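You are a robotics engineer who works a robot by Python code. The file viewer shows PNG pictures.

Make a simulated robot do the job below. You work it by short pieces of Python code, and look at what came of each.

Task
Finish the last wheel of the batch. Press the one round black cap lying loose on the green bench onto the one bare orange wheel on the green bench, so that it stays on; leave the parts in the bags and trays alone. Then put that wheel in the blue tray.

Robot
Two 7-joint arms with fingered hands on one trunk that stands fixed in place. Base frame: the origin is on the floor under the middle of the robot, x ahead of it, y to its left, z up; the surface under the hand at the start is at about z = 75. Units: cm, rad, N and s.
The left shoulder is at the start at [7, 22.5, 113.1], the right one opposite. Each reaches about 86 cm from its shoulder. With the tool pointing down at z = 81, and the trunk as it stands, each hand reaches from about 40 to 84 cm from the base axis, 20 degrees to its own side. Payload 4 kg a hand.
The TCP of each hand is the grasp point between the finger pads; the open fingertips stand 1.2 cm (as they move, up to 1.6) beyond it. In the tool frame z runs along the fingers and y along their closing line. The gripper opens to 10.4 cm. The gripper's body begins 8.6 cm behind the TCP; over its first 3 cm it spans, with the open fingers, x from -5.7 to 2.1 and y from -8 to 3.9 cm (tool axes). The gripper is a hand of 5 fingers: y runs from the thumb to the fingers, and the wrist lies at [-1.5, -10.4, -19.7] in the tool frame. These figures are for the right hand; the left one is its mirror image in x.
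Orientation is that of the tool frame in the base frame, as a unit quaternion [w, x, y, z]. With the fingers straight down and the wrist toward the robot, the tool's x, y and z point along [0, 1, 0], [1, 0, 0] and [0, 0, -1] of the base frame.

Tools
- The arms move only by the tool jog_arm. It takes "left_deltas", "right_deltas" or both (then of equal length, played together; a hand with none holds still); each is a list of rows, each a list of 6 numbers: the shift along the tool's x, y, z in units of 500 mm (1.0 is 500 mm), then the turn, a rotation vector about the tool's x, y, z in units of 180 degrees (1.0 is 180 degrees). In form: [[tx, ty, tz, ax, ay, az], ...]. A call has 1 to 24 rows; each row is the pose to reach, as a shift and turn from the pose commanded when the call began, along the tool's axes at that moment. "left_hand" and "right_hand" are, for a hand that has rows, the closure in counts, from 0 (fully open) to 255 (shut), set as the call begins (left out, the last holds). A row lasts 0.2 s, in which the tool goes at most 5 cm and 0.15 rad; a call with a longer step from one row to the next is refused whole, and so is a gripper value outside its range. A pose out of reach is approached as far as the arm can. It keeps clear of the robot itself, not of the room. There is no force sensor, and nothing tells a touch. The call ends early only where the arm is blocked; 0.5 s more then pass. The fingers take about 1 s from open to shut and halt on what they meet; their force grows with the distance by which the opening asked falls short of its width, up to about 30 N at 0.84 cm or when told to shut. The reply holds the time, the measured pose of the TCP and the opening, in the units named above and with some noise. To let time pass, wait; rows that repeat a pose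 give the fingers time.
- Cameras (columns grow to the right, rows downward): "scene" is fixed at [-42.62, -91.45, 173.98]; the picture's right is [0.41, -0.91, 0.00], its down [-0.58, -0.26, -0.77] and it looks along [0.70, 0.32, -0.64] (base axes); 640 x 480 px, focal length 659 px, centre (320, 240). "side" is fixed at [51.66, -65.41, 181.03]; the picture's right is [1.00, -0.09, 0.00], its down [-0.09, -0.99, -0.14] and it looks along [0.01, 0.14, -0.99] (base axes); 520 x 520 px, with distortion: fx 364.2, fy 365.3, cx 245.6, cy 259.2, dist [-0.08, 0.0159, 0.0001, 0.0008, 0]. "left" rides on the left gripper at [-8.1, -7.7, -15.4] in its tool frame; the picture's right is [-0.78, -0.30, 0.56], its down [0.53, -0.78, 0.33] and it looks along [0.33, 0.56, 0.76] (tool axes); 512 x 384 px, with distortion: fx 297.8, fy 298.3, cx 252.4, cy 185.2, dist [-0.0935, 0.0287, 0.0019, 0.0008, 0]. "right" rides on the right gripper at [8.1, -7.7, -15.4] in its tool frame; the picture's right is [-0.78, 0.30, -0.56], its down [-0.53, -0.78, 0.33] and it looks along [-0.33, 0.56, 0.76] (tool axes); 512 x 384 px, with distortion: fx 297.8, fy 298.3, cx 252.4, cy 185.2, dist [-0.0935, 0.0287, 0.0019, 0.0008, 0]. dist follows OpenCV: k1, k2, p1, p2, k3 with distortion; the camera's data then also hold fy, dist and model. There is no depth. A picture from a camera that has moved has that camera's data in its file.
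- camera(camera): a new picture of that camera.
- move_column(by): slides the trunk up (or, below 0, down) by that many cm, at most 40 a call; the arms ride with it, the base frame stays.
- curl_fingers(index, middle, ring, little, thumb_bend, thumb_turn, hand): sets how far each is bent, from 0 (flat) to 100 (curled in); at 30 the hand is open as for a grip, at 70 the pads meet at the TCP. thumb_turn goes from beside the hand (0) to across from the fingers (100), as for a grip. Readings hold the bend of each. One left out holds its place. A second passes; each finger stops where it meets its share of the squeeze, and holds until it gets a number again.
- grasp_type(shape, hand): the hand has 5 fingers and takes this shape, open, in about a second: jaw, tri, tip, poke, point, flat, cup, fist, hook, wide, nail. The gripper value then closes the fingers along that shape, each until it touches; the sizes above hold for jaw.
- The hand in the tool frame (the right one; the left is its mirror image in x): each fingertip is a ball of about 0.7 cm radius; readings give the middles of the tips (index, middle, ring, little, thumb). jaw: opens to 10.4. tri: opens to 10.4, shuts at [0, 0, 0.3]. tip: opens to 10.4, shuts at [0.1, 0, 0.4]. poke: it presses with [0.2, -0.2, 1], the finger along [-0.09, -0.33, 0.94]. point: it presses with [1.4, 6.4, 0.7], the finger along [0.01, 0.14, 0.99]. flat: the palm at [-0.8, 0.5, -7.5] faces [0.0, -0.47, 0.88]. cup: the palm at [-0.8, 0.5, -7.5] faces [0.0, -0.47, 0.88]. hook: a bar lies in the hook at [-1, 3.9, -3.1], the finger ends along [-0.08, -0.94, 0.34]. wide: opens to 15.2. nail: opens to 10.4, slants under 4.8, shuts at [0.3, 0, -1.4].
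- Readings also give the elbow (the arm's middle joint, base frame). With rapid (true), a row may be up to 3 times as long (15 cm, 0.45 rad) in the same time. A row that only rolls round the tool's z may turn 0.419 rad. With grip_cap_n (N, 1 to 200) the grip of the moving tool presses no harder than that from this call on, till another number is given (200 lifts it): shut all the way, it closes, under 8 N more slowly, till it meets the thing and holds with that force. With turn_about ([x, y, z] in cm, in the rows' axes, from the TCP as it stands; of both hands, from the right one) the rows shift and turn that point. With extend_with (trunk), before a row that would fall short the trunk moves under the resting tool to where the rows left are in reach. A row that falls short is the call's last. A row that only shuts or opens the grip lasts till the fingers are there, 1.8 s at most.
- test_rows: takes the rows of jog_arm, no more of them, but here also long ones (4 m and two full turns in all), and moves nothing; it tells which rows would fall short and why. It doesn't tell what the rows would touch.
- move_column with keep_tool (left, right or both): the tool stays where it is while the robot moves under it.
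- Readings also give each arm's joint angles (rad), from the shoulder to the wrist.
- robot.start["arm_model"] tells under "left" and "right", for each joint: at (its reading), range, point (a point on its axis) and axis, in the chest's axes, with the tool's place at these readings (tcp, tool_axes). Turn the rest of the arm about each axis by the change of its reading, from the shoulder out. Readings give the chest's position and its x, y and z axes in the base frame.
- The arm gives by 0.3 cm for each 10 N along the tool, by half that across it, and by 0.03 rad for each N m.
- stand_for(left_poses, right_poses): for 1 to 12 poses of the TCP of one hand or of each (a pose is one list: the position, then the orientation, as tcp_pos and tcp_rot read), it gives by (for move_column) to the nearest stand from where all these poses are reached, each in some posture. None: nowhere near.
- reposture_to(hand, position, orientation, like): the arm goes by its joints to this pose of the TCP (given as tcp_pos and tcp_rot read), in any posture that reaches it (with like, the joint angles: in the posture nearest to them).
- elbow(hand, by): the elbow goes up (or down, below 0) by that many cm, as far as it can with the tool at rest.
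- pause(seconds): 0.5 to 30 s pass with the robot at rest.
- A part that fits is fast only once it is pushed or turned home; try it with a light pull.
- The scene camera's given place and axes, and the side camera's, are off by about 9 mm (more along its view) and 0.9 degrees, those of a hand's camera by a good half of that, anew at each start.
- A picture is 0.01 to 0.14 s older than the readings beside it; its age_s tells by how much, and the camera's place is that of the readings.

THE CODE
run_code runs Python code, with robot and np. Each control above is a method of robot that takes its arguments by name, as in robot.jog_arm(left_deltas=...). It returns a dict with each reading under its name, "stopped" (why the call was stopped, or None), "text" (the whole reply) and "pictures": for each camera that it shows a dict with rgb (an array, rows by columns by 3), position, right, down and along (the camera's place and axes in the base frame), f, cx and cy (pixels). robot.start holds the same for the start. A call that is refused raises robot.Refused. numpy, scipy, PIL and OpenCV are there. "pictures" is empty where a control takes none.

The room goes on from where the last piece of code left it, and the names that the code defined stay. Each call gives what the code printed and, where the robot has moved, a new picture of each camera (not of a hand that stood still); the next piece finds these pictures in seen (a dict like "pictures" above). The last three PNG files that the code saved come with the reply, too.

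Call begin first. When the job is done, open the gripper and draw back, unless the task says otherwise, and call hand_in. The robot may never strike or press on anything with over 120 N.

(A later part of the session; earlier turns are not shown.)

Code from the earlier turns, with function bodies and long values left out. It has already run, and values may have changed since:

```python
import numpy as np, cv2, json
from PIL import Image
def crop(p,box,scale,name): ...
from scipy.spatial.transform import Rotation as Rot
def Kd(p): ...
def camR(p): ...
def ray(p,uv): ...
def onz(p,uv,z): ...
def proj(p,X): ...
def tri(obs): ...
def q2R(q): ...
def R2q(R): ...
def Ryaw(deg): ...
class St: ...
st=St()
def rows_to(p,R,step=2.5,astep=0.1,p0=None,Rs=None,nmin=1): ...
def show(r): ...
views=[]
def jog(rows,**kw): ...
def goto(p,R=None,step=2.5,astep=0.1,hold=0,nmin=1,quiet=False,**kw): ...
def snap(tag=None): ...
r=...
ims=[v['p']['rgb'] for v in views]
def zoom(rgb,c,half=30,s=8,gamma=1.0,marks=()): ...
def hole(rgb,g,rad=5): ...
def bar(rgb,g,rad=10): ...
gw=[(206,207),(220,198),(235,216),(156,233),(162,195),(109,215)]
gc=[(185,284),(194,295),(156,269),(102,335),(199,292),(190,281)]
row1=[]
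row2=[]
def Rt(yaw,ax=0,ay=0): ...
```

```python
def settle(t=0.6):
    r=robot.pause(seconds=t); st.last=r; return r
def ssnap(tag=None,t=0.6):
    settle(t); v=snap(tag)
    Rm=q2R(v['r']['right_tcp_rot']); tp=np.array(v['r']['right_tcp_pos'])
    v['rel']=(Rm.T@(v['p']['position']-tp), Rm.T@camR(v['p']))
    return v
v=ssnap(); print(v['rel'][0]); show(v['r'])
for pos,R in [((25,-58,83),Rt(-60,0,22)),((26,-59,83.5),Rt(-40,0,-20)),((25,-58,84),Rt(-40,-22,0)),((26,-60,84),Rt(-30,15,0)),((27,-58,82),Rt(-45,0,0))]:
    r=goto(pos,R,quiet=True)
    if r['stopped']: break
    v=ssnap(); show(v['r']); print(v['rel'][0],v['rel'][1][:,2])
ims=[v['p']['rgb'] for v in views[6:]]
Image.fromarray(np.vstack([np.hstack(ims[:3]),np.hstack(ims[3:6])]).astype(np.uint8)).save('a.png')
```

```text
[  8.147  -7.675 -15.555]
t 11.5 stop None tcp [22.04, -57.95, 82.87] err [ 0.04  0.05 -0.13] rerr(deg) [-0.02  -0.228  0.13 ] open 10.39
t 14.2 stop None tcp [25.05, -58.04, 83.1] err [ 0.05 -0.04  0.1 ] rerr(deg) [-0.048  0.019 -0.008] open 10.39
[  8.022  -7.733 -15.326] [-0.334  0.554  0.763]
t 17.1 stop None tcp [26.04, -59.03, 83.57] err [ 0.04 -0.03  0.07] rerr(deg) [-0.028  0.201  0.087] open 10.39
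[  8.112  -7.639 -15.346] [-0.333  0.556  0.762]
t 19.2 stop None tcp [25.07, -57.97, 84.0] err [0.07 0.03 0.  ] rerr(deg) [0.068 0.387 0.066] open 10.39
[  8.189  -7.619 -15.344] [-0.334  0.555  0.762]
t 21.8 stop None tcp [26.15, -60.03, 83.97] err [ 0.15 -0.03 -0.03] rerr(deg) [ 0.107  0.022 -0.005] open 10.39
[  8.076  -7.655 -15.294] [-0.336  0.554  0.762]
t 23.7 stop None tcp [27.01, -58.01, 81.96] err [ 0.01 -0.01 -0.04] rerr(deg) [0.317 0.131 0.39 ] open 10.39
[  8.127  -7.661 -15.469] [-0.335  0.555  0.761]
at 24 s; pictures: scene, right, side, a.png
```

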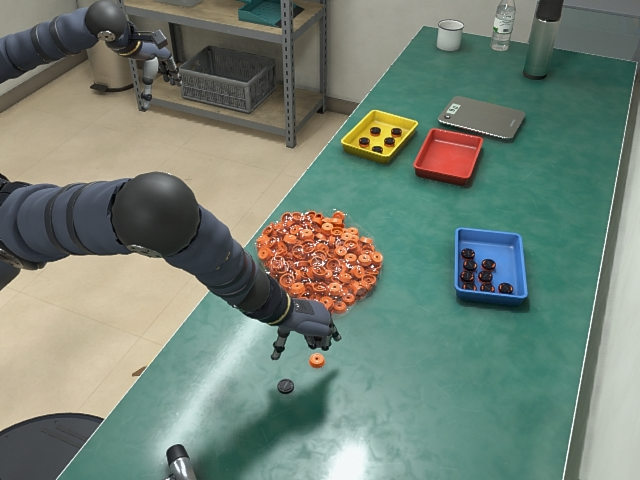

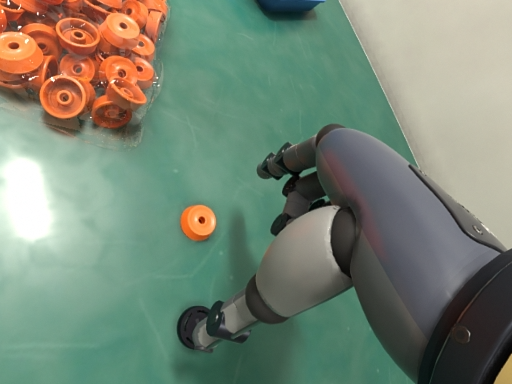

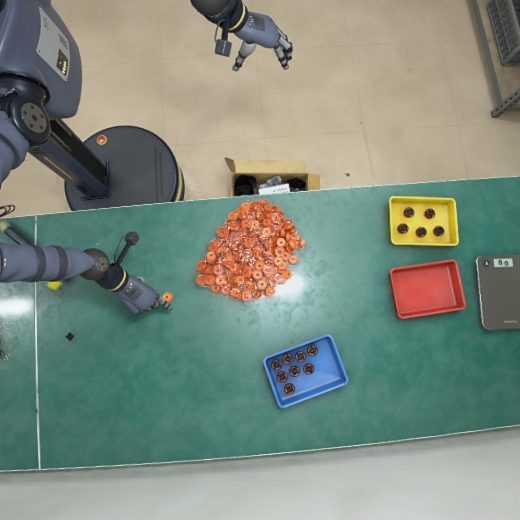

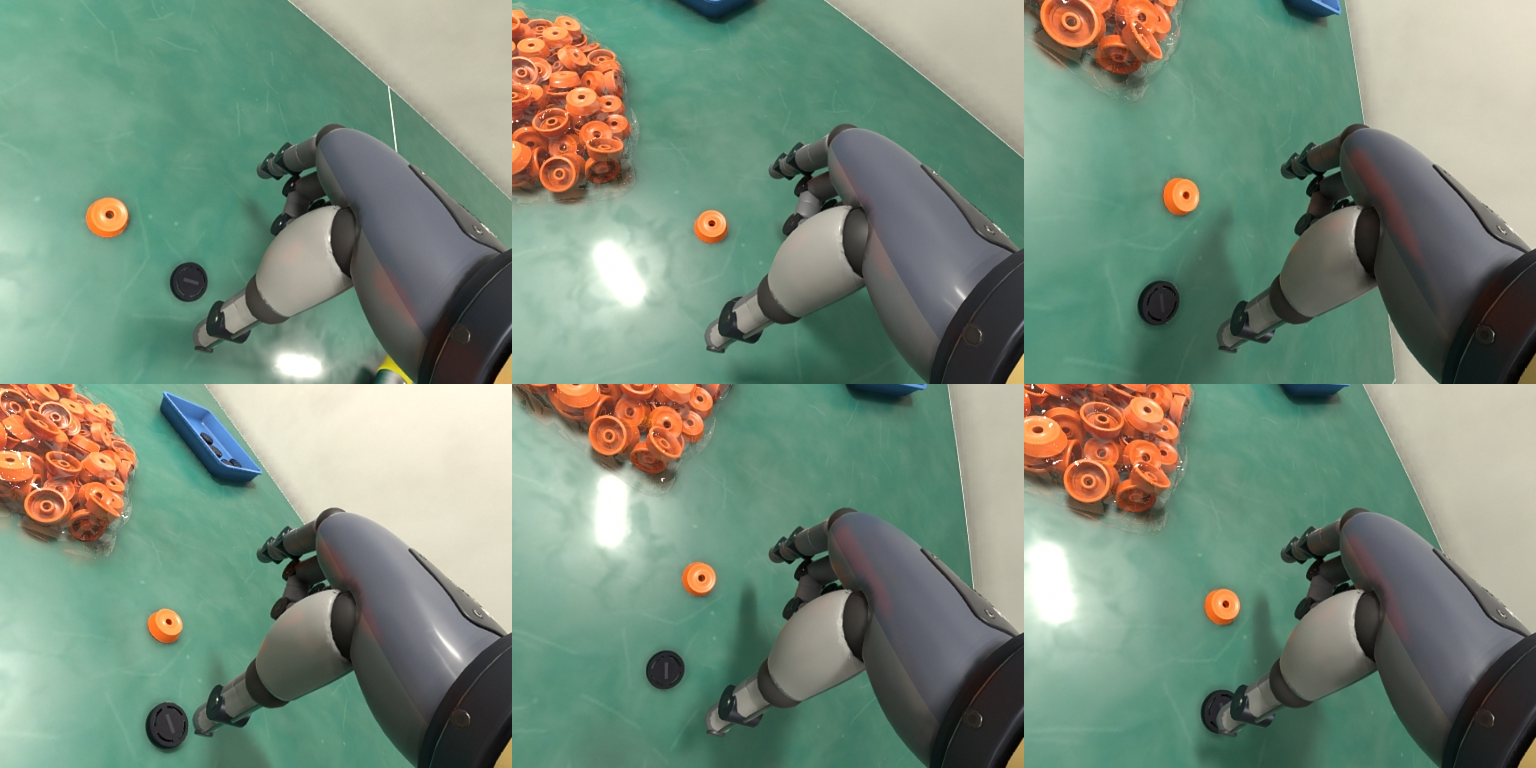

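```python
from scipy.optimize import least_squares
gw=[(109,214),(200,223),(162,195),(168,238),(189,194),(201,220)]
gc=[(190,281),None,(136,302),(169,337),(154,286),None]
row1=[];row2=[]
for v,a,b in zip(views[6:],gw,gc):
    rgb=v['p']['rgb']; v['w']=hole(rgb,a); v['c']=bar(rgb,b,10) if b else None; print(v['w'],v['c'])
    row1.append(zoom(rgb,v['w'],28,5,marks=[v['w']])); row2.append(zoom(rgb,v['c'],28,5,0.6,marks=[v['c']]) if b else np.zeros((280,280,3),np.uint8))
Image.fromarray(np.vstack([np.hstack(row1),np.hstack(row2)])).save('a.png')
Tn=np.mean([v['rel'][0] for v in views[6:]],0); Rn=Rot.from_matrix([v['rel'][1] for v in views[6:]]).mean().as_matrix()
print(Tn,Rn)
Tn=np.array([8.1,-7.68,-15.4])
def toolpose(v,src):
    if src=='cam':
        Rm=camR(v['p'])@Rn.T; return np.array(v['p']['position'])-Rm@Tn,Rm
    if src=='tcp': return np.array(v['r']['right_tcp_pos']),q2R(v['r']['right_tcp_rot'])
    return v['cmdp'],v['cmdR']
def mkcam(v,x,src='cam'):
    tp,Rm=toolpose(v,src); Rc=Rm@Rn@Rot.from_rotvec(x[3:6]).as_matrix()
    p=dict(v['p']); p['position']=tp+Rm@(Tn+x[:3]); p['right'],p['down'],p['along']=Rc.T; return p
def resid(x,src):
    out=[]
    for v in views[:12]:
        p=mkcam(v,x,src)
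        out+=list(proj(p,x[6:9])[0]-v['w'])
        if v['c']: out+=list(proj(p,x[9:12])[0]-v['c'])
    return np.r_[np.array(out)/0.7,x[:3]/0.4,x[3:6]/0.008]
for src in ('cam','tcp','cmd'):
    s=least_squares(resid,np.r_[np.zeros(6),30,-58.6,76,22.2,-55.6,75.5],args=(src,))
    cov=np.linalg.inv(s.jac.T@s.jac)
    print(src,'rms',np.sqrt(np.mean(s.fun[:-6]**2))*.7,s.x[:3],np.degrees(s.x[3:6]),s.x[6:9],s.x[9:]); print('  sd',np.sqrt(np.diag(cov)))
    print(s.fun[:-6]*.7)
```

```text
(109.1776529068511, 214.05943375837478) (190.57114427860697, 280.9616915422886)
(199.33643483893763, 222.9154937871739) None
(161.71577840979347, 194.8433287993075) (137.35227272727272, 300.8153409090909)
(168.44725828190394, 237.36028942328153) (169.6885784716516, 338.6659819227609)
(189.16553507921108, 193.51341739411572) (153.83316532258067, 285.9667338709677)
(201.36209668159373, 219.66557584108392) None
[  8.112  -7.663 -15.389] [[-0.776 -0.535 -0.335]
 [ 0.296 -0.777  0.555]
 [-0.557  0.332  0.762]]
cam rms 0.6030244070038954 [-0.47   0.018 -0.378] [-0.075 -0.153 -0.404] [ 29.577 -58.617  75.993] [ 21.991 -55.876  75.637]
  sd [0.127 0.124 0.127 0.005 0.005 0.005 0.037 0.042 0.091 0.031 0.031 0.086]
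[-0.134  0.2   -0.227  0.289  0.87  -0.09   0.693 -0.251 -0.283 -0.177
 -0.143 -0.648  0.207 -0.616  0.41  -1.391  0.202 -0.319  0.137 -0.056
  0.05  -0.002 -0.729 -0.316 -0.015  0.022 -0.637 -0.321  0.076 -0.365
  0.107  0.286  0.306  1.865  0.792  0.967  0.632  1.33  -0.479 -0.168
 -0.602 -0.199 -1.385 -0.02 ]
tcp rms 0.6279752937024622 [-0.211 -0.011 -0.421] [-0.146  0.21  -0.576] [ 29.655 -58.645  75.912] [ 21.988 -55.888  75.527]
  sd [0.128 0.125 0.128 0.005 0.005 0.005 0.038 0.042 0.092 0.032 0.032 0.087]
[ 0.265 -0.53   0.071 -0.03   0.028 -0.851 -0.229 -0.806  0.651 -0.515
  0.999 -0.753  0.294  1.005  0.519  0.64  -0.862  0.301 -1.543 -0.09
  0.627 -0.741  0.319 -0.542  0.439 -0.531  0.413 -0.511 -0.319  1.204
  0.01  -0.269  0.096  1.275 -0.312  0.089 -0.778  0.545  0.138  0.735
  0.172  0.582 -0.893 -0.281]
cmd rms 0.6237624289426955 [-0.485  0.041 -0.175] [-0.128  0.075  0.098] [ 29.473 -58.664  76.05 ] [ 21.963 -55.876  75.652]
  sd [0.125 0.122 0.126 0.005 0.005 0.005 0.037 0.041 0.09  0.031 0.031 0.085]
[-0.434  0.135 -0.207  0.384 -0.888 -0.47  -0.751 -0.308  0.472 -0.134
  0.467  0.041 -0.268 -0.666 -0.287 -1.246  0.485 -0.593  0.223 -0.854
  0.048 -0.008 -0.359 -0.086 -0.222  0.029 -0.345 -0.214  0.955 -0.107
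  0.767  0.478  1.302  2.209 -0.029  0.687 -0.272  0.971 -0.083 -0.193
  0.015 -0.532 -0.609  0.467]
at 24 s; pictures: a.png
```

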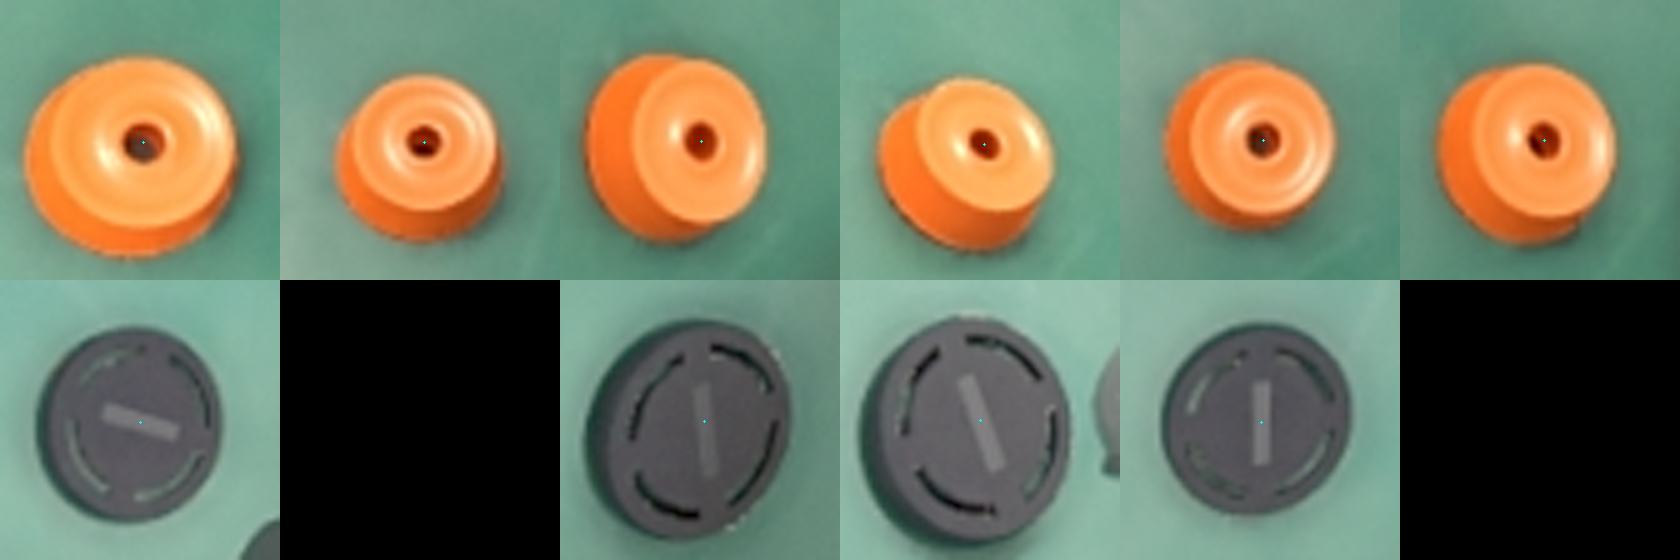

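```python
views[8]['c']=(137.5,302.5); views[9]['c']=(169.9,339.0)
s=least_squares(resid,np.r_[np.zeros(6),30,-58.6,76,22.2,-55.6,75.5],args=('cam',)); X=s.x.copy(); print(X, np.sqrt(np.mean(s.fun[:-6]**2))*.7)
from scipy.ndimage import map_coordinates
def outline(rgb,c,kind,rmax=30,n=60):
    f=rgb.astype(float)
    F=(f[...,0]-f[...,1]) if kind=='w' else -f[...,1]
    pts=[]
    rs=np.arange(6,rmax,0.1)
    for a in np.linspace(0,2*np.pi,n,endpoint=False):
        xs=c[0]+rs*np.cos(a); ys=c[1]+rs*np.sin(a)
        val=map_coordinates(F,[ys,xs],order=1)
        if kind=='w':
            # luminance edges are sharper than colour; use the red channel
            idx=np.where(val<10)[0]
            if len(idx)==0: continue
            i=idx[0]
        else:
            bg=np.median(val[-30:]); 
            if bg>-85: continue
            fg=np.median(val[:30]); idx=np.where(val>(bg+fg)/2)[0]
            if len(idx)==0: continue
            i=idx[-1]
        pts.append((xs[i],ys[i]))
    return np.array(pts)
th=np.linspace(0,2*np.pi,72,endpoint=False)
def circ(c,r,z): return np.c_[c[0]+r*np.cos(th),c[1]+r*np.sin(th),np.full(len(th),z)]
def hull_dist(P2,pts):
    h=cv2.convexHull((P2*100).astype(np.float32))
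    return np.array([cv2.pointPolygonTest(h,(float(a*100),float(b*100)),True)/100 for a,b in pts])
for v in views[:12]:
    v['wo']=outline(v['p']['rgb'],np.array(v['w'])+(-2,2),'w',28)
    v['co']=outline(v['p']['rgb'],v['c'],'c',32) if v['c'] else None
def res_shape(y,key,ckey,cen):
    out=[]
    for v in views[:12]:
        if v[key] is None: continue
        p=mkcam(v,X); sh=np.array(v[ckey])-proj(p,cen)[0]
        P2=proj(p,np.r_[circ(cen,y[0],y[1]),circ(cen,y[2],y[3])])+sh
        out+=list(hull_dist(P2,v[key]))
    return np.array(out)
sw=least_squares(res_shape,[1.2,76,1.45,75],args=('wo','w',X[6:9]),diff_step=1e-4,loss='soft_l1',f_scale=.3,x_scale=[1,1,1,1]); print('wheel',sw.x,np.median(np.abs(sw.fun)))
sc=least_squares(res_shape,[1.45,75.6,1.45,75],args=('co','c',X[9:12]),diff_step=1e-4,loss='soft_l1',f_scale=.3); print('cap',sc.x,np.median(np.abs(sc.fun)))
row1=[];row2=[]
for v in [views[i] for i in (1,3,5,8,9,10)]:
    p=mkcam(v,X); y=sw.x; cen=X[6:9]; sh=np.array(v['w'])-proj(p,cen)[0]
    row1.append(zoom(p['rgb'],v['w'],28,5,marks=list(proj(p,np.r_[circ(cen,y[0],y[1]),circ(cen,y[2],y[3])])+sh)))
    y=sc.x; cen=X[9:12]; sh=np.array(v['c'])-proj(p,cen)[0]
    row2.append(zoom(p['rgb'],v['c'],28,5,.6,marks=list(proj(p,np.r_[circ(cen,y[0],y[1]),circ(cen,y[2],y[3])])+sh)))
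Image.fromarray(np.vstack([np.hstack(row1),np.hstack(row2)])).save('a.png')
```

```text
[ -0.451   0.051  -0.378  -0.003  -0.002  -0.006  29.574 -58.627  76.006
  21.984 -55.867  75.67 ] 0.49758628430054613
wheel [ 1.363 75.959  1.568 75.083] 0.10392390675876001
cap [ 1.545 75.516  1.551 75.068] 0.21963029455179756
at 24 s; pictures: a.png
```

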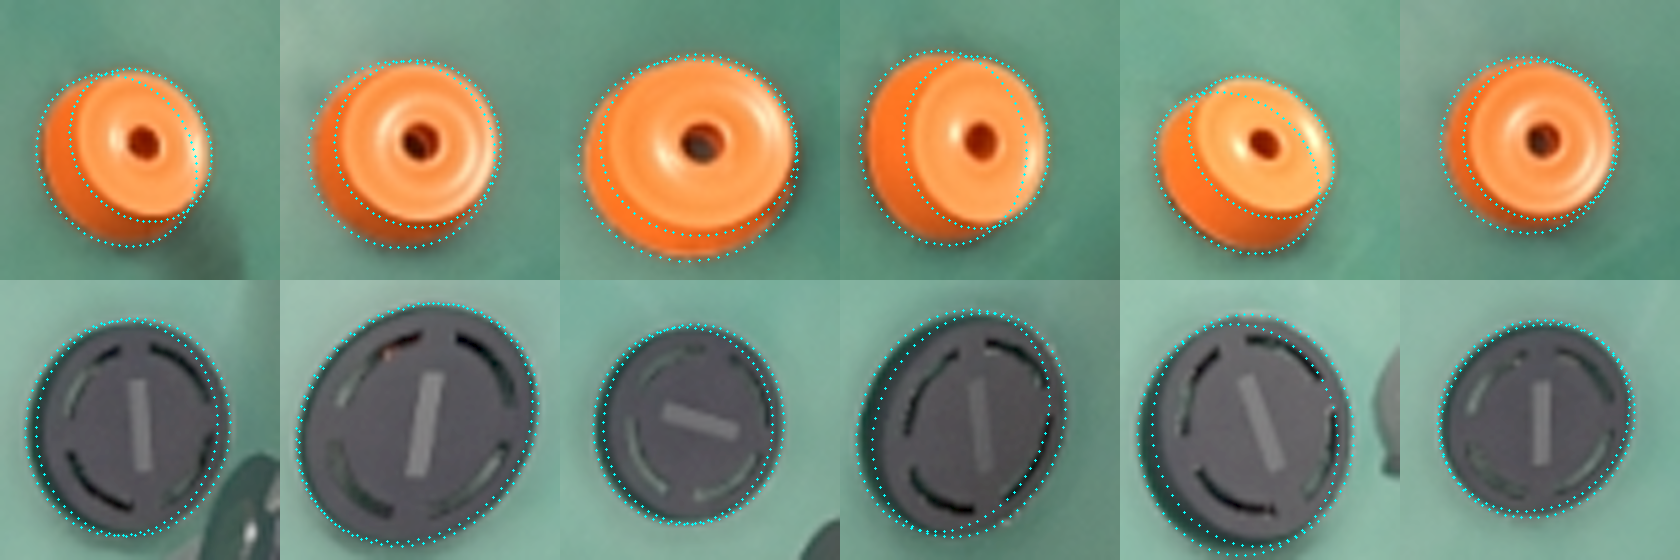

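```python
CAP=np.array([21.98,-55.87]); WH=np.array([29.57,-58.63])
r=goto((CAP[0],CAP[1],81),Ryaw(-45))
def grip(val,n=1,**kw):
    r=jog([[0]*6]*n,right_hand=val,**kw); return r
ims=[]
for val in (130,150,175,200):
    r=grip(val,4); print(val,r['right_opening'],r['right_fingertips'][0],r['right_fingertips'][4],r['right_bend'])
    v=snap(); p=mkcam(v,X); tp,Rm=toolpose(v,'cam')
    tips=[tp+Rm@np.array(r['right_fingertips'][i]) for i in (0,4)]
    ims.append(zoom(v['p']['rgb'],(240,245),80,4,marks=list(proj(p,tips))))
Image.fromarray(np.vstack([np.hstack(ims[:2]),np.hstack(ims[2:])])).save('a.png')
print(r['right_fingertips'])
```

```text
t 24.6 stop None tcp [22.19, -55.79, 81.13] err [0.21 0.08 0.13] rerr(deg) [ 0.299 -0.124 -0.227] open 10.39
130 5.09 [-0.01, 3.25, -1.15] [-0.01, -3.23, -1.21] [58.0, 93.0, 95.0, 96.0, 38.0, 100.0]
150 4.23 [0.12, 2.91, -1.4] [0.08, -2.97, -1.38] [63.0, 93.0, 95.0, 96.0, 41.0, 100.0]
175 3.21 [0.24, 2.27, -1.44] [0.24, -2.43, -1.61] [70.0, 93.0, 95.0, 96.0, 50.0, 100.0]
200 2.21 [0.18, 1.82, -1.37] [0.28, -1.9, -1.49] [72.0, 93.0, 95.0, 96.0, 50.0, 100.0]
[[0.18, 1.82, -1.37], [-0.98, -0.41, -4.68], [-2.55, -0.68, -5.47], [-3.51, -0.82, -6.13], [0.28, -1.9, -1.49]]
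at 31 s; pictures: scene, right, side, a.png
```

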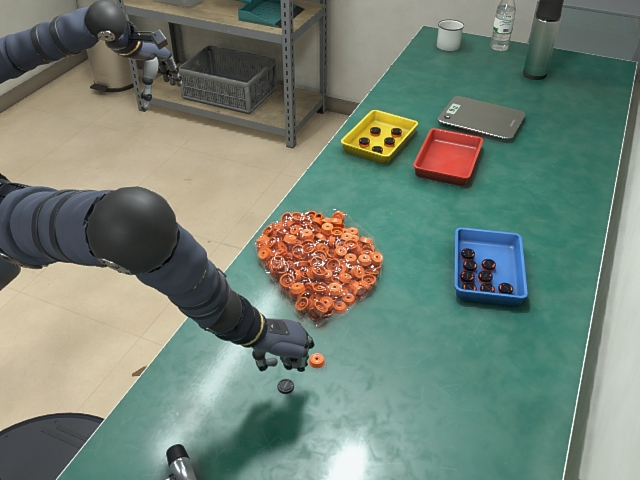

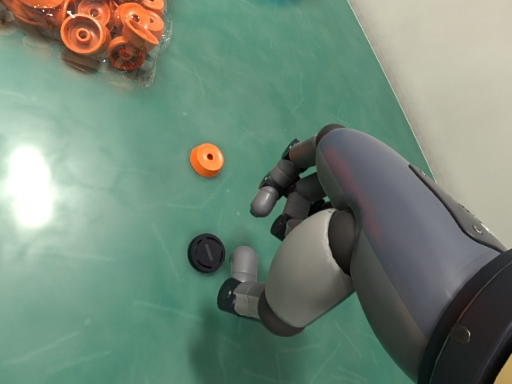

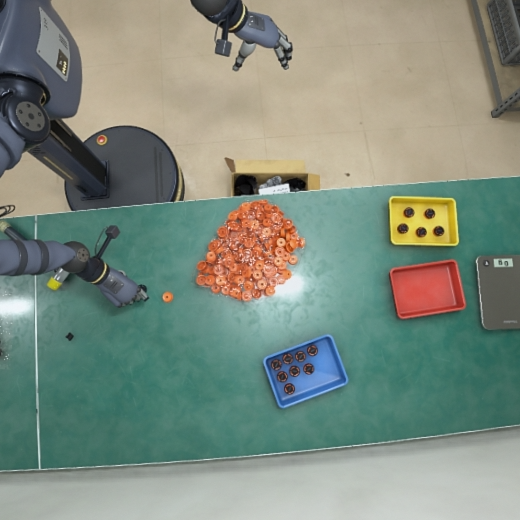

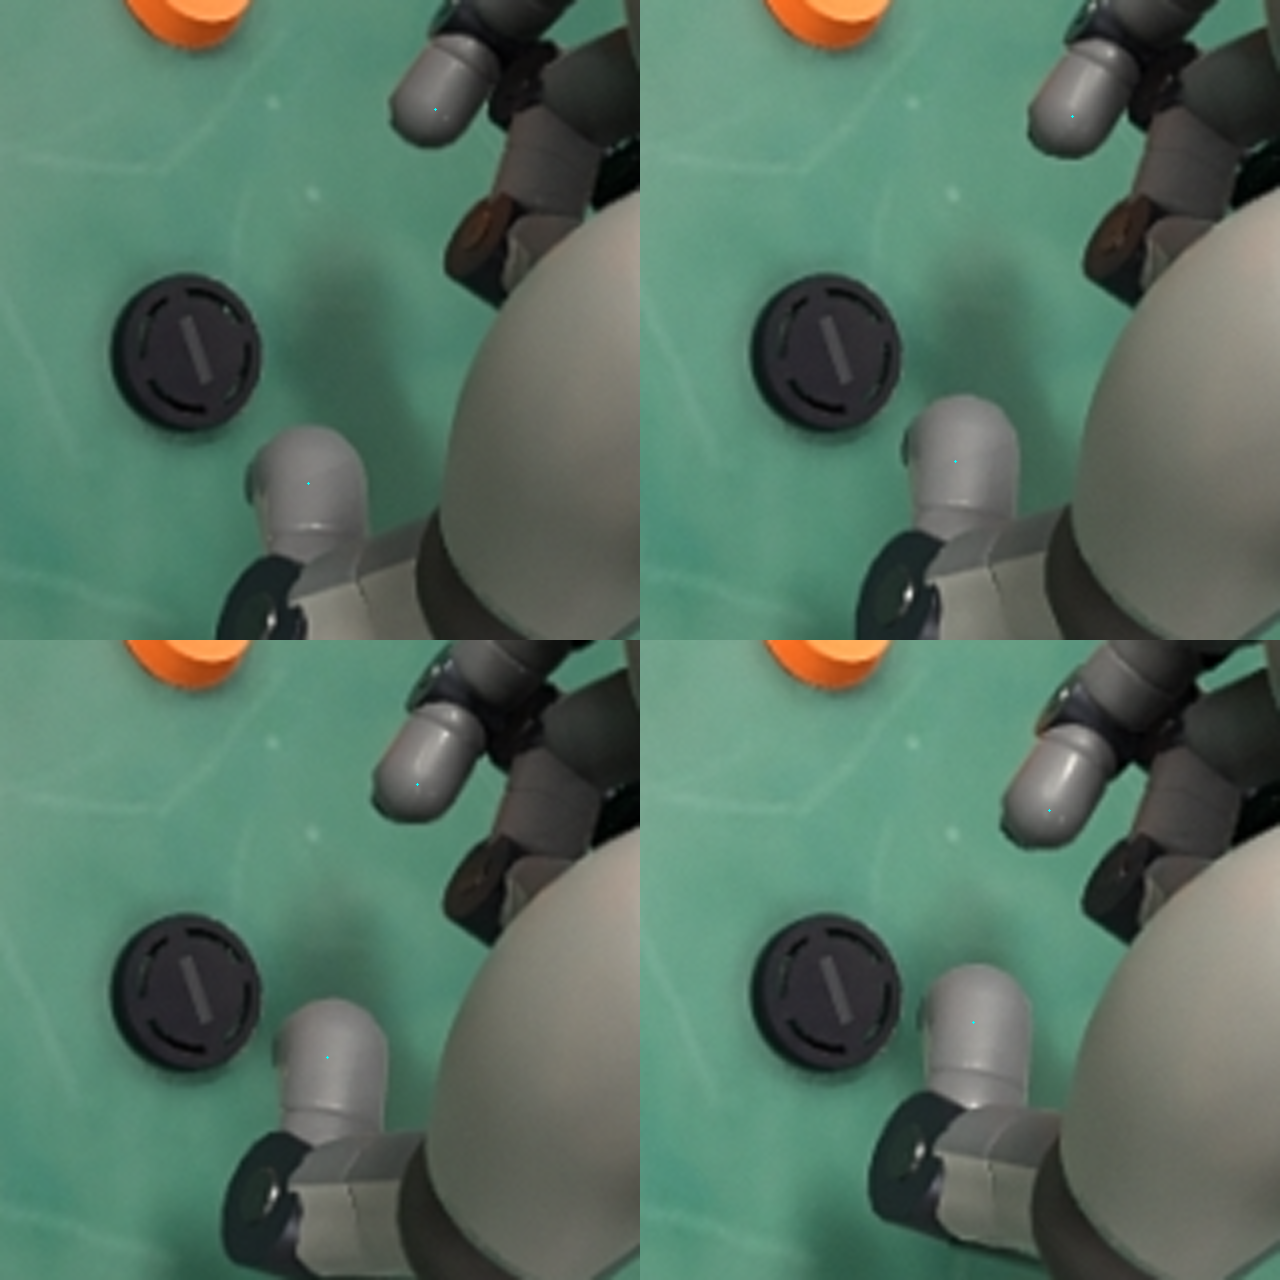

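```python
r=grip(150,4); print(r['right_opening'],r['right_fingertips'])
Rg=Ryaw(-45)
off=np.array([0.22,-0.05,0])
def tcp_for(xy,z,off,R): return np.array([xy[0],xy[1],z])-R@off
def tipsw(r):
    Rm=q2R(r['right_tcp_rot']); tp=np.array(r['right_tcp_pos'])
    return [tp+Rm@np.array(r['right_fingertips'][i]) for i in (0,4)]
def capcheck(v,z=75.67,g=None):
    p=mkcam(v,X); tp,Rm=toolpose(v,'cam')
    g=proj(p,[CAP[0],CAP[1],z])[0] if g is None else g
    c=bar(p['rgb'],g,11); W=onz(p,c,z)
    print('cap px',np.array(c),'pred',g,'world',W,'tool',Rm.T@(W-tp),'tp(cam)',tp)
    return c,W
goto(tcp_for(CAP,77,off,Rg),Rg,step=1.5)
v=ssnap(); show(v['r']); c,W=capcheck(v); a=zoom(v['p']['rgb'],(240,240),70,5,marks=[c])
goto(tcp_for(CAP,75.4,off,Rg),Rg,step=0.5)
v=ssnap(); show(v['r']); c,W=capcheck(v); b=zoom(v['p']['rgb'],(240,240),70,5,marks=[c]); print(tipsw(v['r']),v['r']['right_fingertips'])
Image.fromarray(np.hstack([a,b])).save('a.png')
```

```text
4.2 [[0.13, 2.8, -1.35], [-0.98, -0.41, -4.68], [-2.55, -0.68, -5.47], [-3.51, -0.82, -6.13], [0.12, -2.86, -1.48]]
t 33.6 stop None tcp [21.91, -56.01, 76.99] err [ 0.05   0.051 -0.01 ] rerr(deg) [ 0.255 -0.018 -0.227] open 4.2
t 34.2 stop None tcp [21.91, -56.0, 77.01] err [0.05  0.061 0.01 ] rerr(deg) [ 0.255 -0.018 -0.227] open 4.2
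cap px [231.269 241.195] pred [229.656 241.528] world [ 21.965 -55.998  75.67 ] tool [ 0.094 -0.003  1.37 ] tp(cam) [ 21.9   -56.074  77.04 ]
t 35.2 stop None tcp [21.86, -56.15, 75.46] err [ 0.    -0.089  0.06 ] rerr(deg) [ 0.255 -0.018 -0.227] open 4.2
t 35.8 stop None tcp [21.88, -55.94, 75.49] err [0.02  0.121 0.09 ] rerr(deg) [ 0.255 -0.018 -0.227] open 4.2
cap px [242.674 235.321] pred [242.448 236.266] world [ 22.03  -55.908  75.67 ] tool [ 0.216  0.02  -0.228] tp(cam) [ 21.863 -56.045  75.441]
[array([ 23.944, -57.842,  76.832]), array([ 19.95 , -53.832,  76.979])] [[0.13, 2.8, -1.35], [-0.98, -0.41, -4.68], [-2.55, -0.68, -5.47], [-3.51, -0.82, -6.13], [0.12, -2.86, -1.48]]
at 36 s; pictures: scene, right, side, a.png
```

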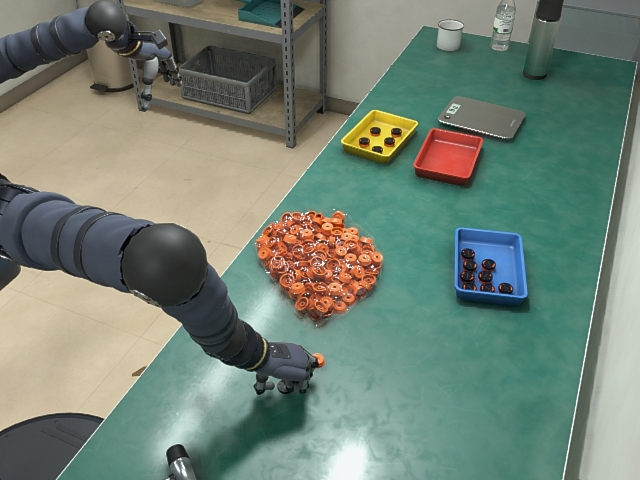

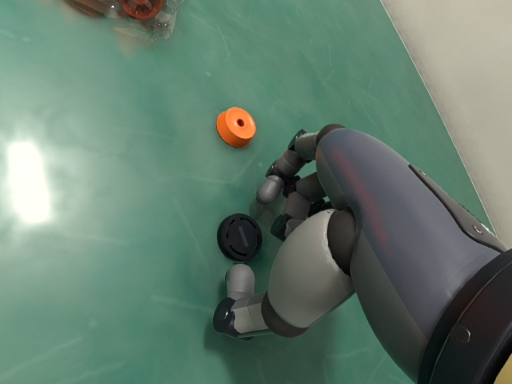

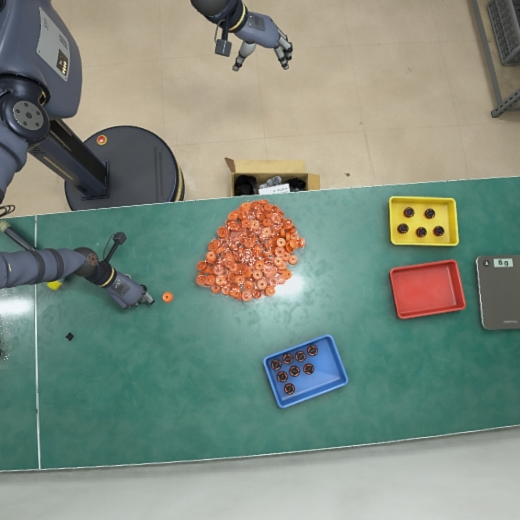

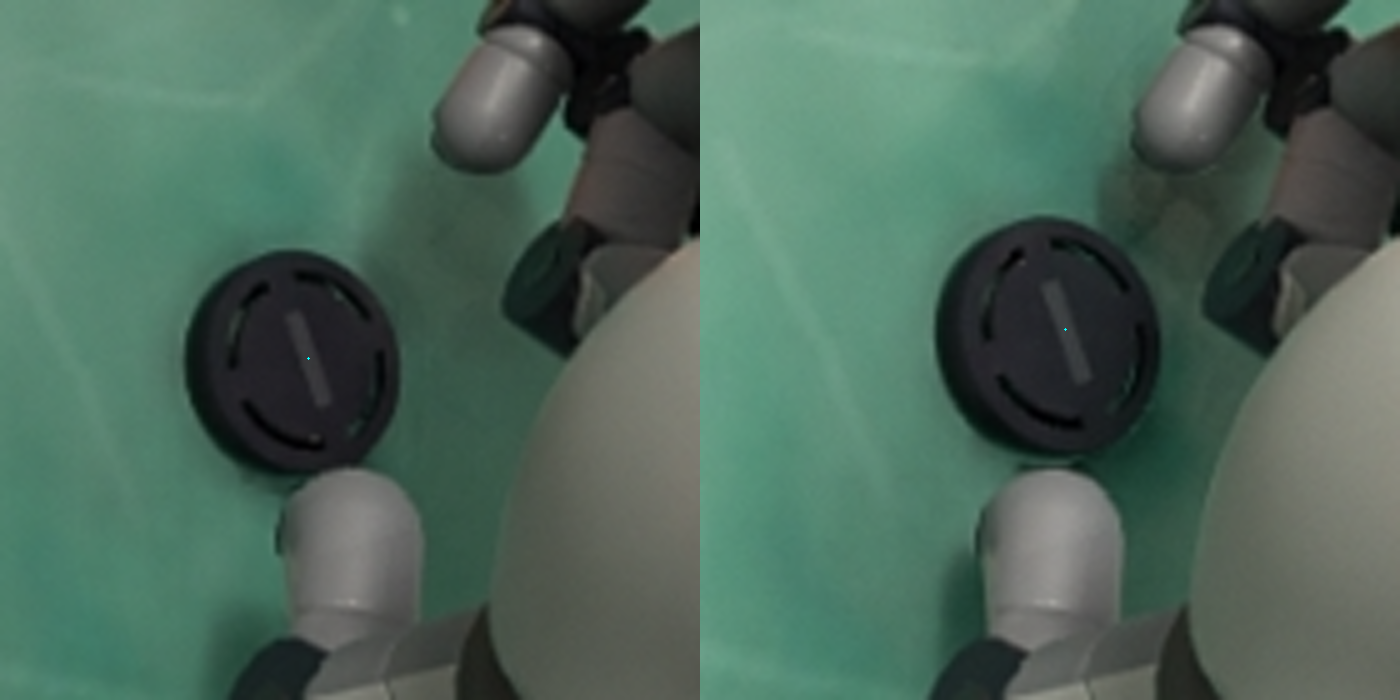

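```python
ims=[]
for z in (74.9,74.65,74.45):
    goto(tcp_for(CAP,z,off,Rg),Rg,step=0.25,quiet=True)
    v=ssnap(); show(v['r']); c,W=capcheck(v); ims.append(zoom(v['p']['rgb'],(252,235),60,5,marks=[c])); print(tipsw(v['r']),v['r']['right_fingertips'][0],v['r']['right_fingertips'][4])
Image.fromarray(np.hstack(ims)).save('a.png')
```

```text
t 37.1 stop None tcp [21.83, -56.14, 74.87] err [-0.03  -0.079 -0.03 ] rerr(deg) [ 0.361  0.026 -0.227] open 4.2
cap px [246.92  234.014] pred [246.203 235.901] world [ 22.074 -55.966  75.67 ] tool [ 0.202  0.013 -0.702] tp(cam) [ 21.921 -56.097  74.968]
[array([ 23.895, -58.045,  76.207]), array([ 19.902, -54.035,  76.364])] [0.13, 2.8, -1.35] [0.12, -2.86, -1.48]
t 38.3 stop None tcp [21.87, -55.98, 74.67] err [0.01  0.081 0.02 ] rerr(deg) [ 0.361  0.026 -0.227] open 4.2
cap px [249.64  233.081] pred [250.123 236.024] world [ 22.155 -55.906  75.67 ] tool [ 0.212 -0.002 -1.027] tp(cam) [ 22.006 -56.053  74.642]
[array([ 23.935, -57.885,  76.007]), array([ 19.942, -53.875,  76.164])] [0.13, 2.8, -1.35] [0.12, -2.86, -1.48]
t 39.6 stop None tcp [21.88, -56.1, 74.41] err [ 0.02  -0.039 -0.04 ] rerr(deg) [ 0.361  0.026 -0.227] open 4.2
cap px [251.469 231.989] pred [252.458 235.806] world [ 22.211 -55.895  75.67 ] tool [ 0.214  0.029 -1.211] tp(cam) [ 22.04  -56.021  74.458]
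[array([ 23.945, -58.005,  75.747]), array([ 19.952, -53.995,  75.904])] [0.13, 2.8, -1.35] [0.12, -2.86, -1.48]
at 40 s; pictures: scene, right, side, a.png
```

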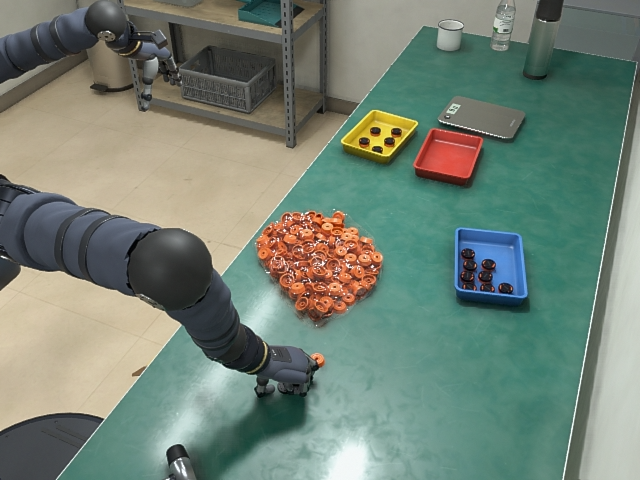

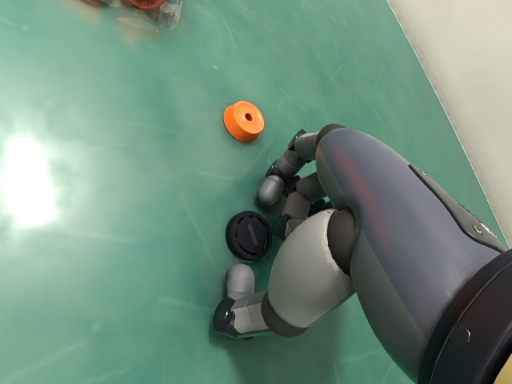

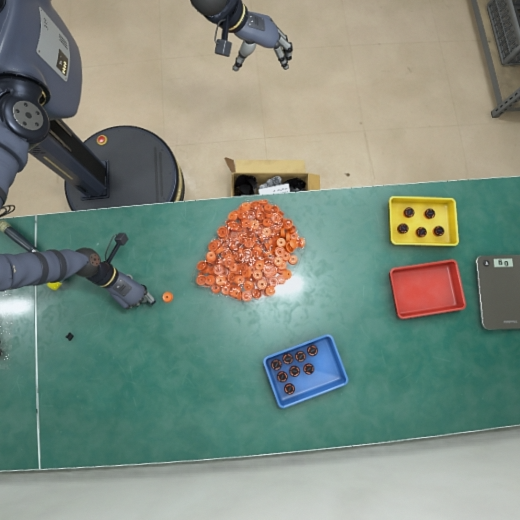

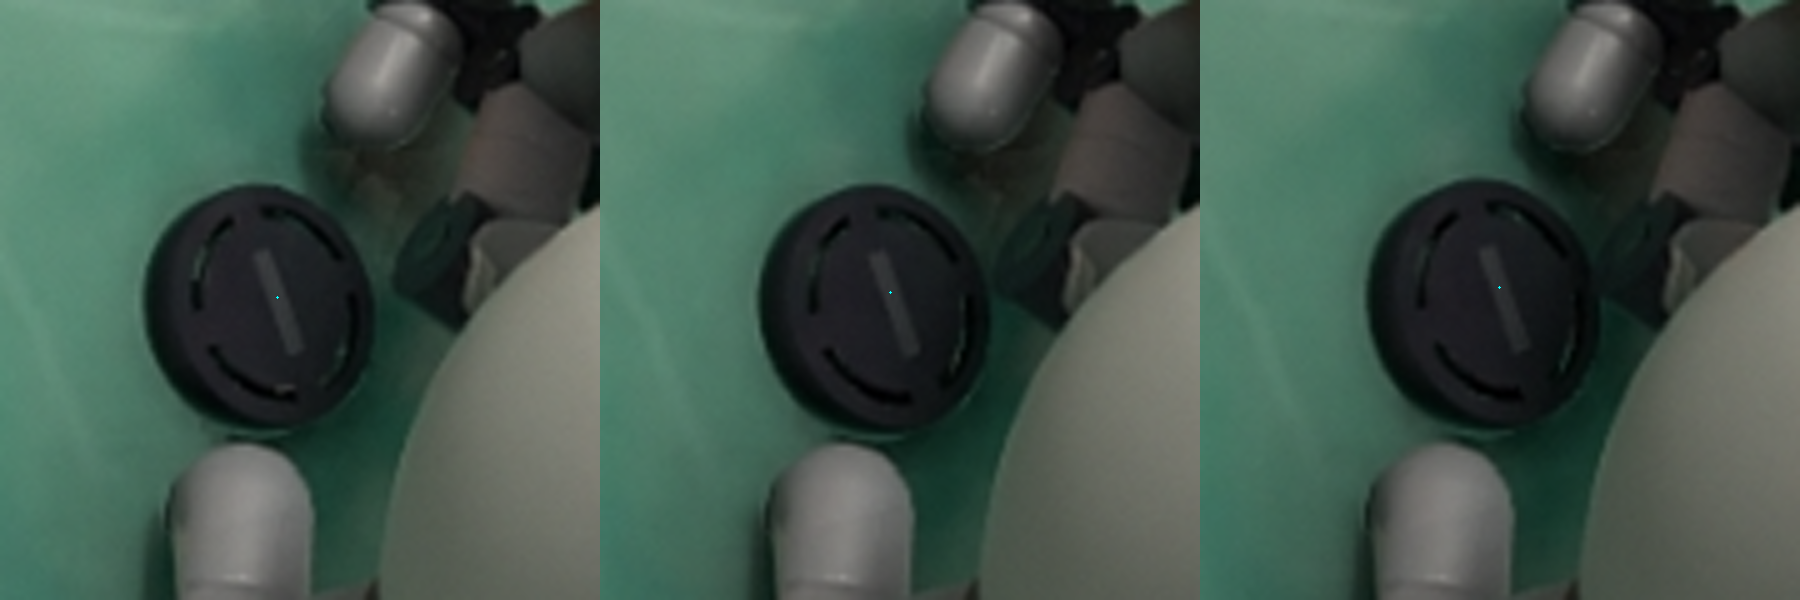

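```python
def reg(a,b,box):
    x0,y0,x1,y1=box
    A=cv2.cvtColor(a.astype(np.uint8),cv2.COLOR_RGB2LAB).astype(np.float32); B=cv2.cvtColor(b.astype(np.uint8),cv2.COLOR_RGB2LAB).astype(np.float32)
    s=8;m=5
    T=cv2.resize(A[y0:y1,x0:x1],None,fx=s,fy=s,interpolation=cv2.INTER_CUBIC)
    I=cv2.resize(B[y0-m:y1+m,x0-m:x1+m],None,fx=s,fy=s,interpolation=cv2.INTER_CUBIC)
    R_=cv2.matchTemplate(I,T,cv2.TM_CCOEFF_NORMED); _,mx,_,loc=cv2.minMaxLoc(R_)
    return (loc[0]/s-m,loc[1]/s-m,round(mx,3))
ref=views[-4]['p']['rgb']
for v in views[-3:]:
    print(v['cmdp'],'thumb',reg(ref,v['p']['rgb'],(222,266,258,300)),'index',reg(ref,v['p']['rgb'],(256,172,288,200)),'wheel',hole(v['p']['rgb'],proj(mkcam(v,X),[WH[0],WH[1],76.0])[0],4),proj(mkcam(v,X),[WH[0],WH[1],76.0])[0])
Image.fromarray(zoom(views[-1]['p']['rgb'],(255,250),100,5,.7)).save('a.png')
sc_=robot.camera(camera='scene')['pictures']['scene']
Image.fromarray(zoom(sc_['rgb'],(285,375),45,10,.8)).save('b.png')
```

```text
[ 21.86  -56.061  74.9  ] thumb (0.0, 0.0, 0.988) index (0.0, 0.0, 0.992) wheel (243.8977230995226, 119.25713061574247) [243.313 120.217]
[ 21.86  -56.061  74.65 ] thumb (0.0, 0.0, 0.982) index (0.0, 0.0, 0.98) wheel (246.8709426627794, 118.57129899578881) [246.555 119.   ]
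[ 21.86  -56.061  74.45 ] thumb (0.0, 0.0, 0.982) index (0.0, 0.0, 0.972) wheel (248.1806149460395, 116.58623498269192) [248.87  118.244]
at 40 s; pictures: a.png, b.png
```

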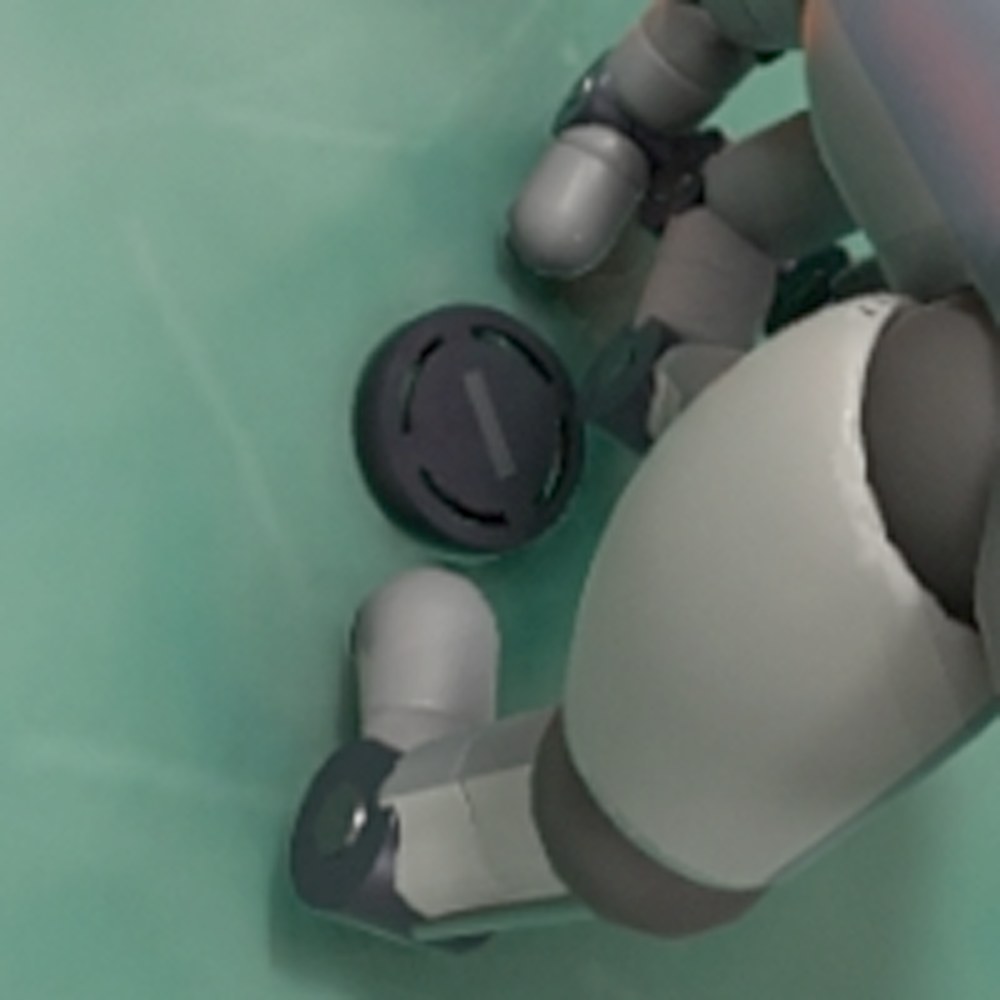

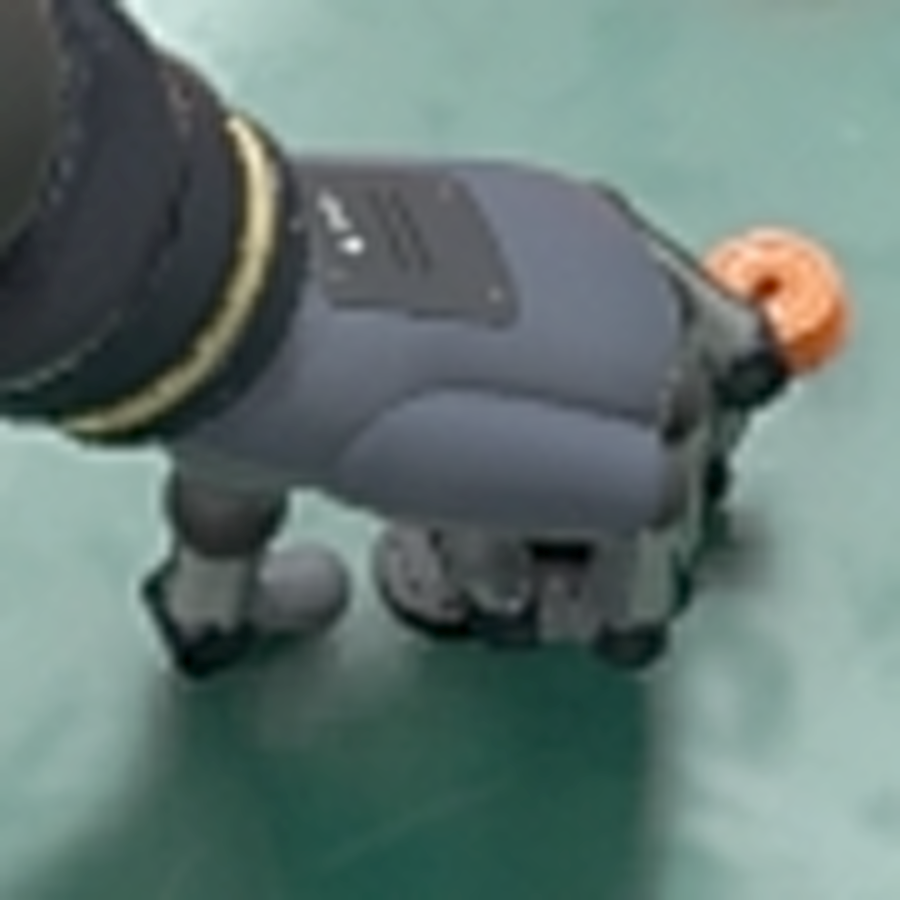

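```python
for z in (74.3,74.15):
    goto(tcp_for(CAP,z,off,Rg),Rg,step=0.25,quiet=True)
    v=ssnap(); show(v['r']); print(v['r']['right_fingertips'][0],v['r']['right_fingertips'][4],toolpose(v,'cam')[0])
for a,b in zip(views[-6:-1],views[-5:]):
    A,B=a['p']['rgb'],b['p']['rgb']
    cw=np.round(proj(mkcam(a,X),[WH[0],WH[1],75.6])[0]).astype(int); cc=np.round(proj(mkcam(a,X),[CAP[0],CAP[1],75.6])[0]).astype(int)
    print(b['cmdp'][2],'thumb',reg(A,B,(222,266,258,300)),'index',reg(A,B,(256,172,288,200)),'wheel',reg(A,B,(cw[0]-22,cw[1]-22,cw[0]+22,cw[1]+22)),'cap',reg(A,B,(cc[0]-30,cc[1]-24,cc[0]+10,cc[1]+22)))
Image.fromarray(zoom(views[-1]['p']['rgb'],(255,250),100,5,.7)).save('a.png')
```

```text
t 40.6 stop None tcp [21.93, -56.04, 74.29] err [ 0.07   0.021 -0.01 ] rerr(deg) [ 0.255 -0.018 -0.227] open 4.23
[0.13, 2.8, -1.35] [0.12, -2.86, -1.48] [ 22.021 -56.085  74.428]
t 41.6 stop None tcp [21.93, -56.01, 74.28] err [0.07  0.051 0.13 ] rerr(deg) [ 0.088 -0.212 -0.078] open 4.28
[0.14, 2.82, -1.41] [0.12, -2.86, -1.48] [ 21.916 -56.023  74.319]
74.9 thumb (0.0, 0.0, 0.988) index (0.0, 0.0, 0.992) wheel (3.75, -2.875, 0.991) cap (3.875, -1.375, 0.991)
74.65 thumb (0.0, 0.0, 0.996) index (0.0, 0.0, 0.996) wheel (2.625, -1.0, 0.994) cap (2.875, 0.25, 0.994)
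74.45 thumb (0.125, 0.0, 0.996) index (0.0, 0.0, 0.998) wheel (1.625, -1.625, 0.996) cap (1.625, -1.0, 0.996)
74.3 thumb (0.0, 0.0, 0.998) index (0.25, -0.125, 0.998) wheel (0.125, -0.375, 0.997) cap (0.25, 0.0, 0.996)
74.15 thumb (0.25, -0.125, 0.997) index (0.375, -0.375, 0.997) wheel (0.375, -0.75, 0.997) cap (0.625, -1.125, 0.996)
at 42 s; pictures: scene, side, a.png
```

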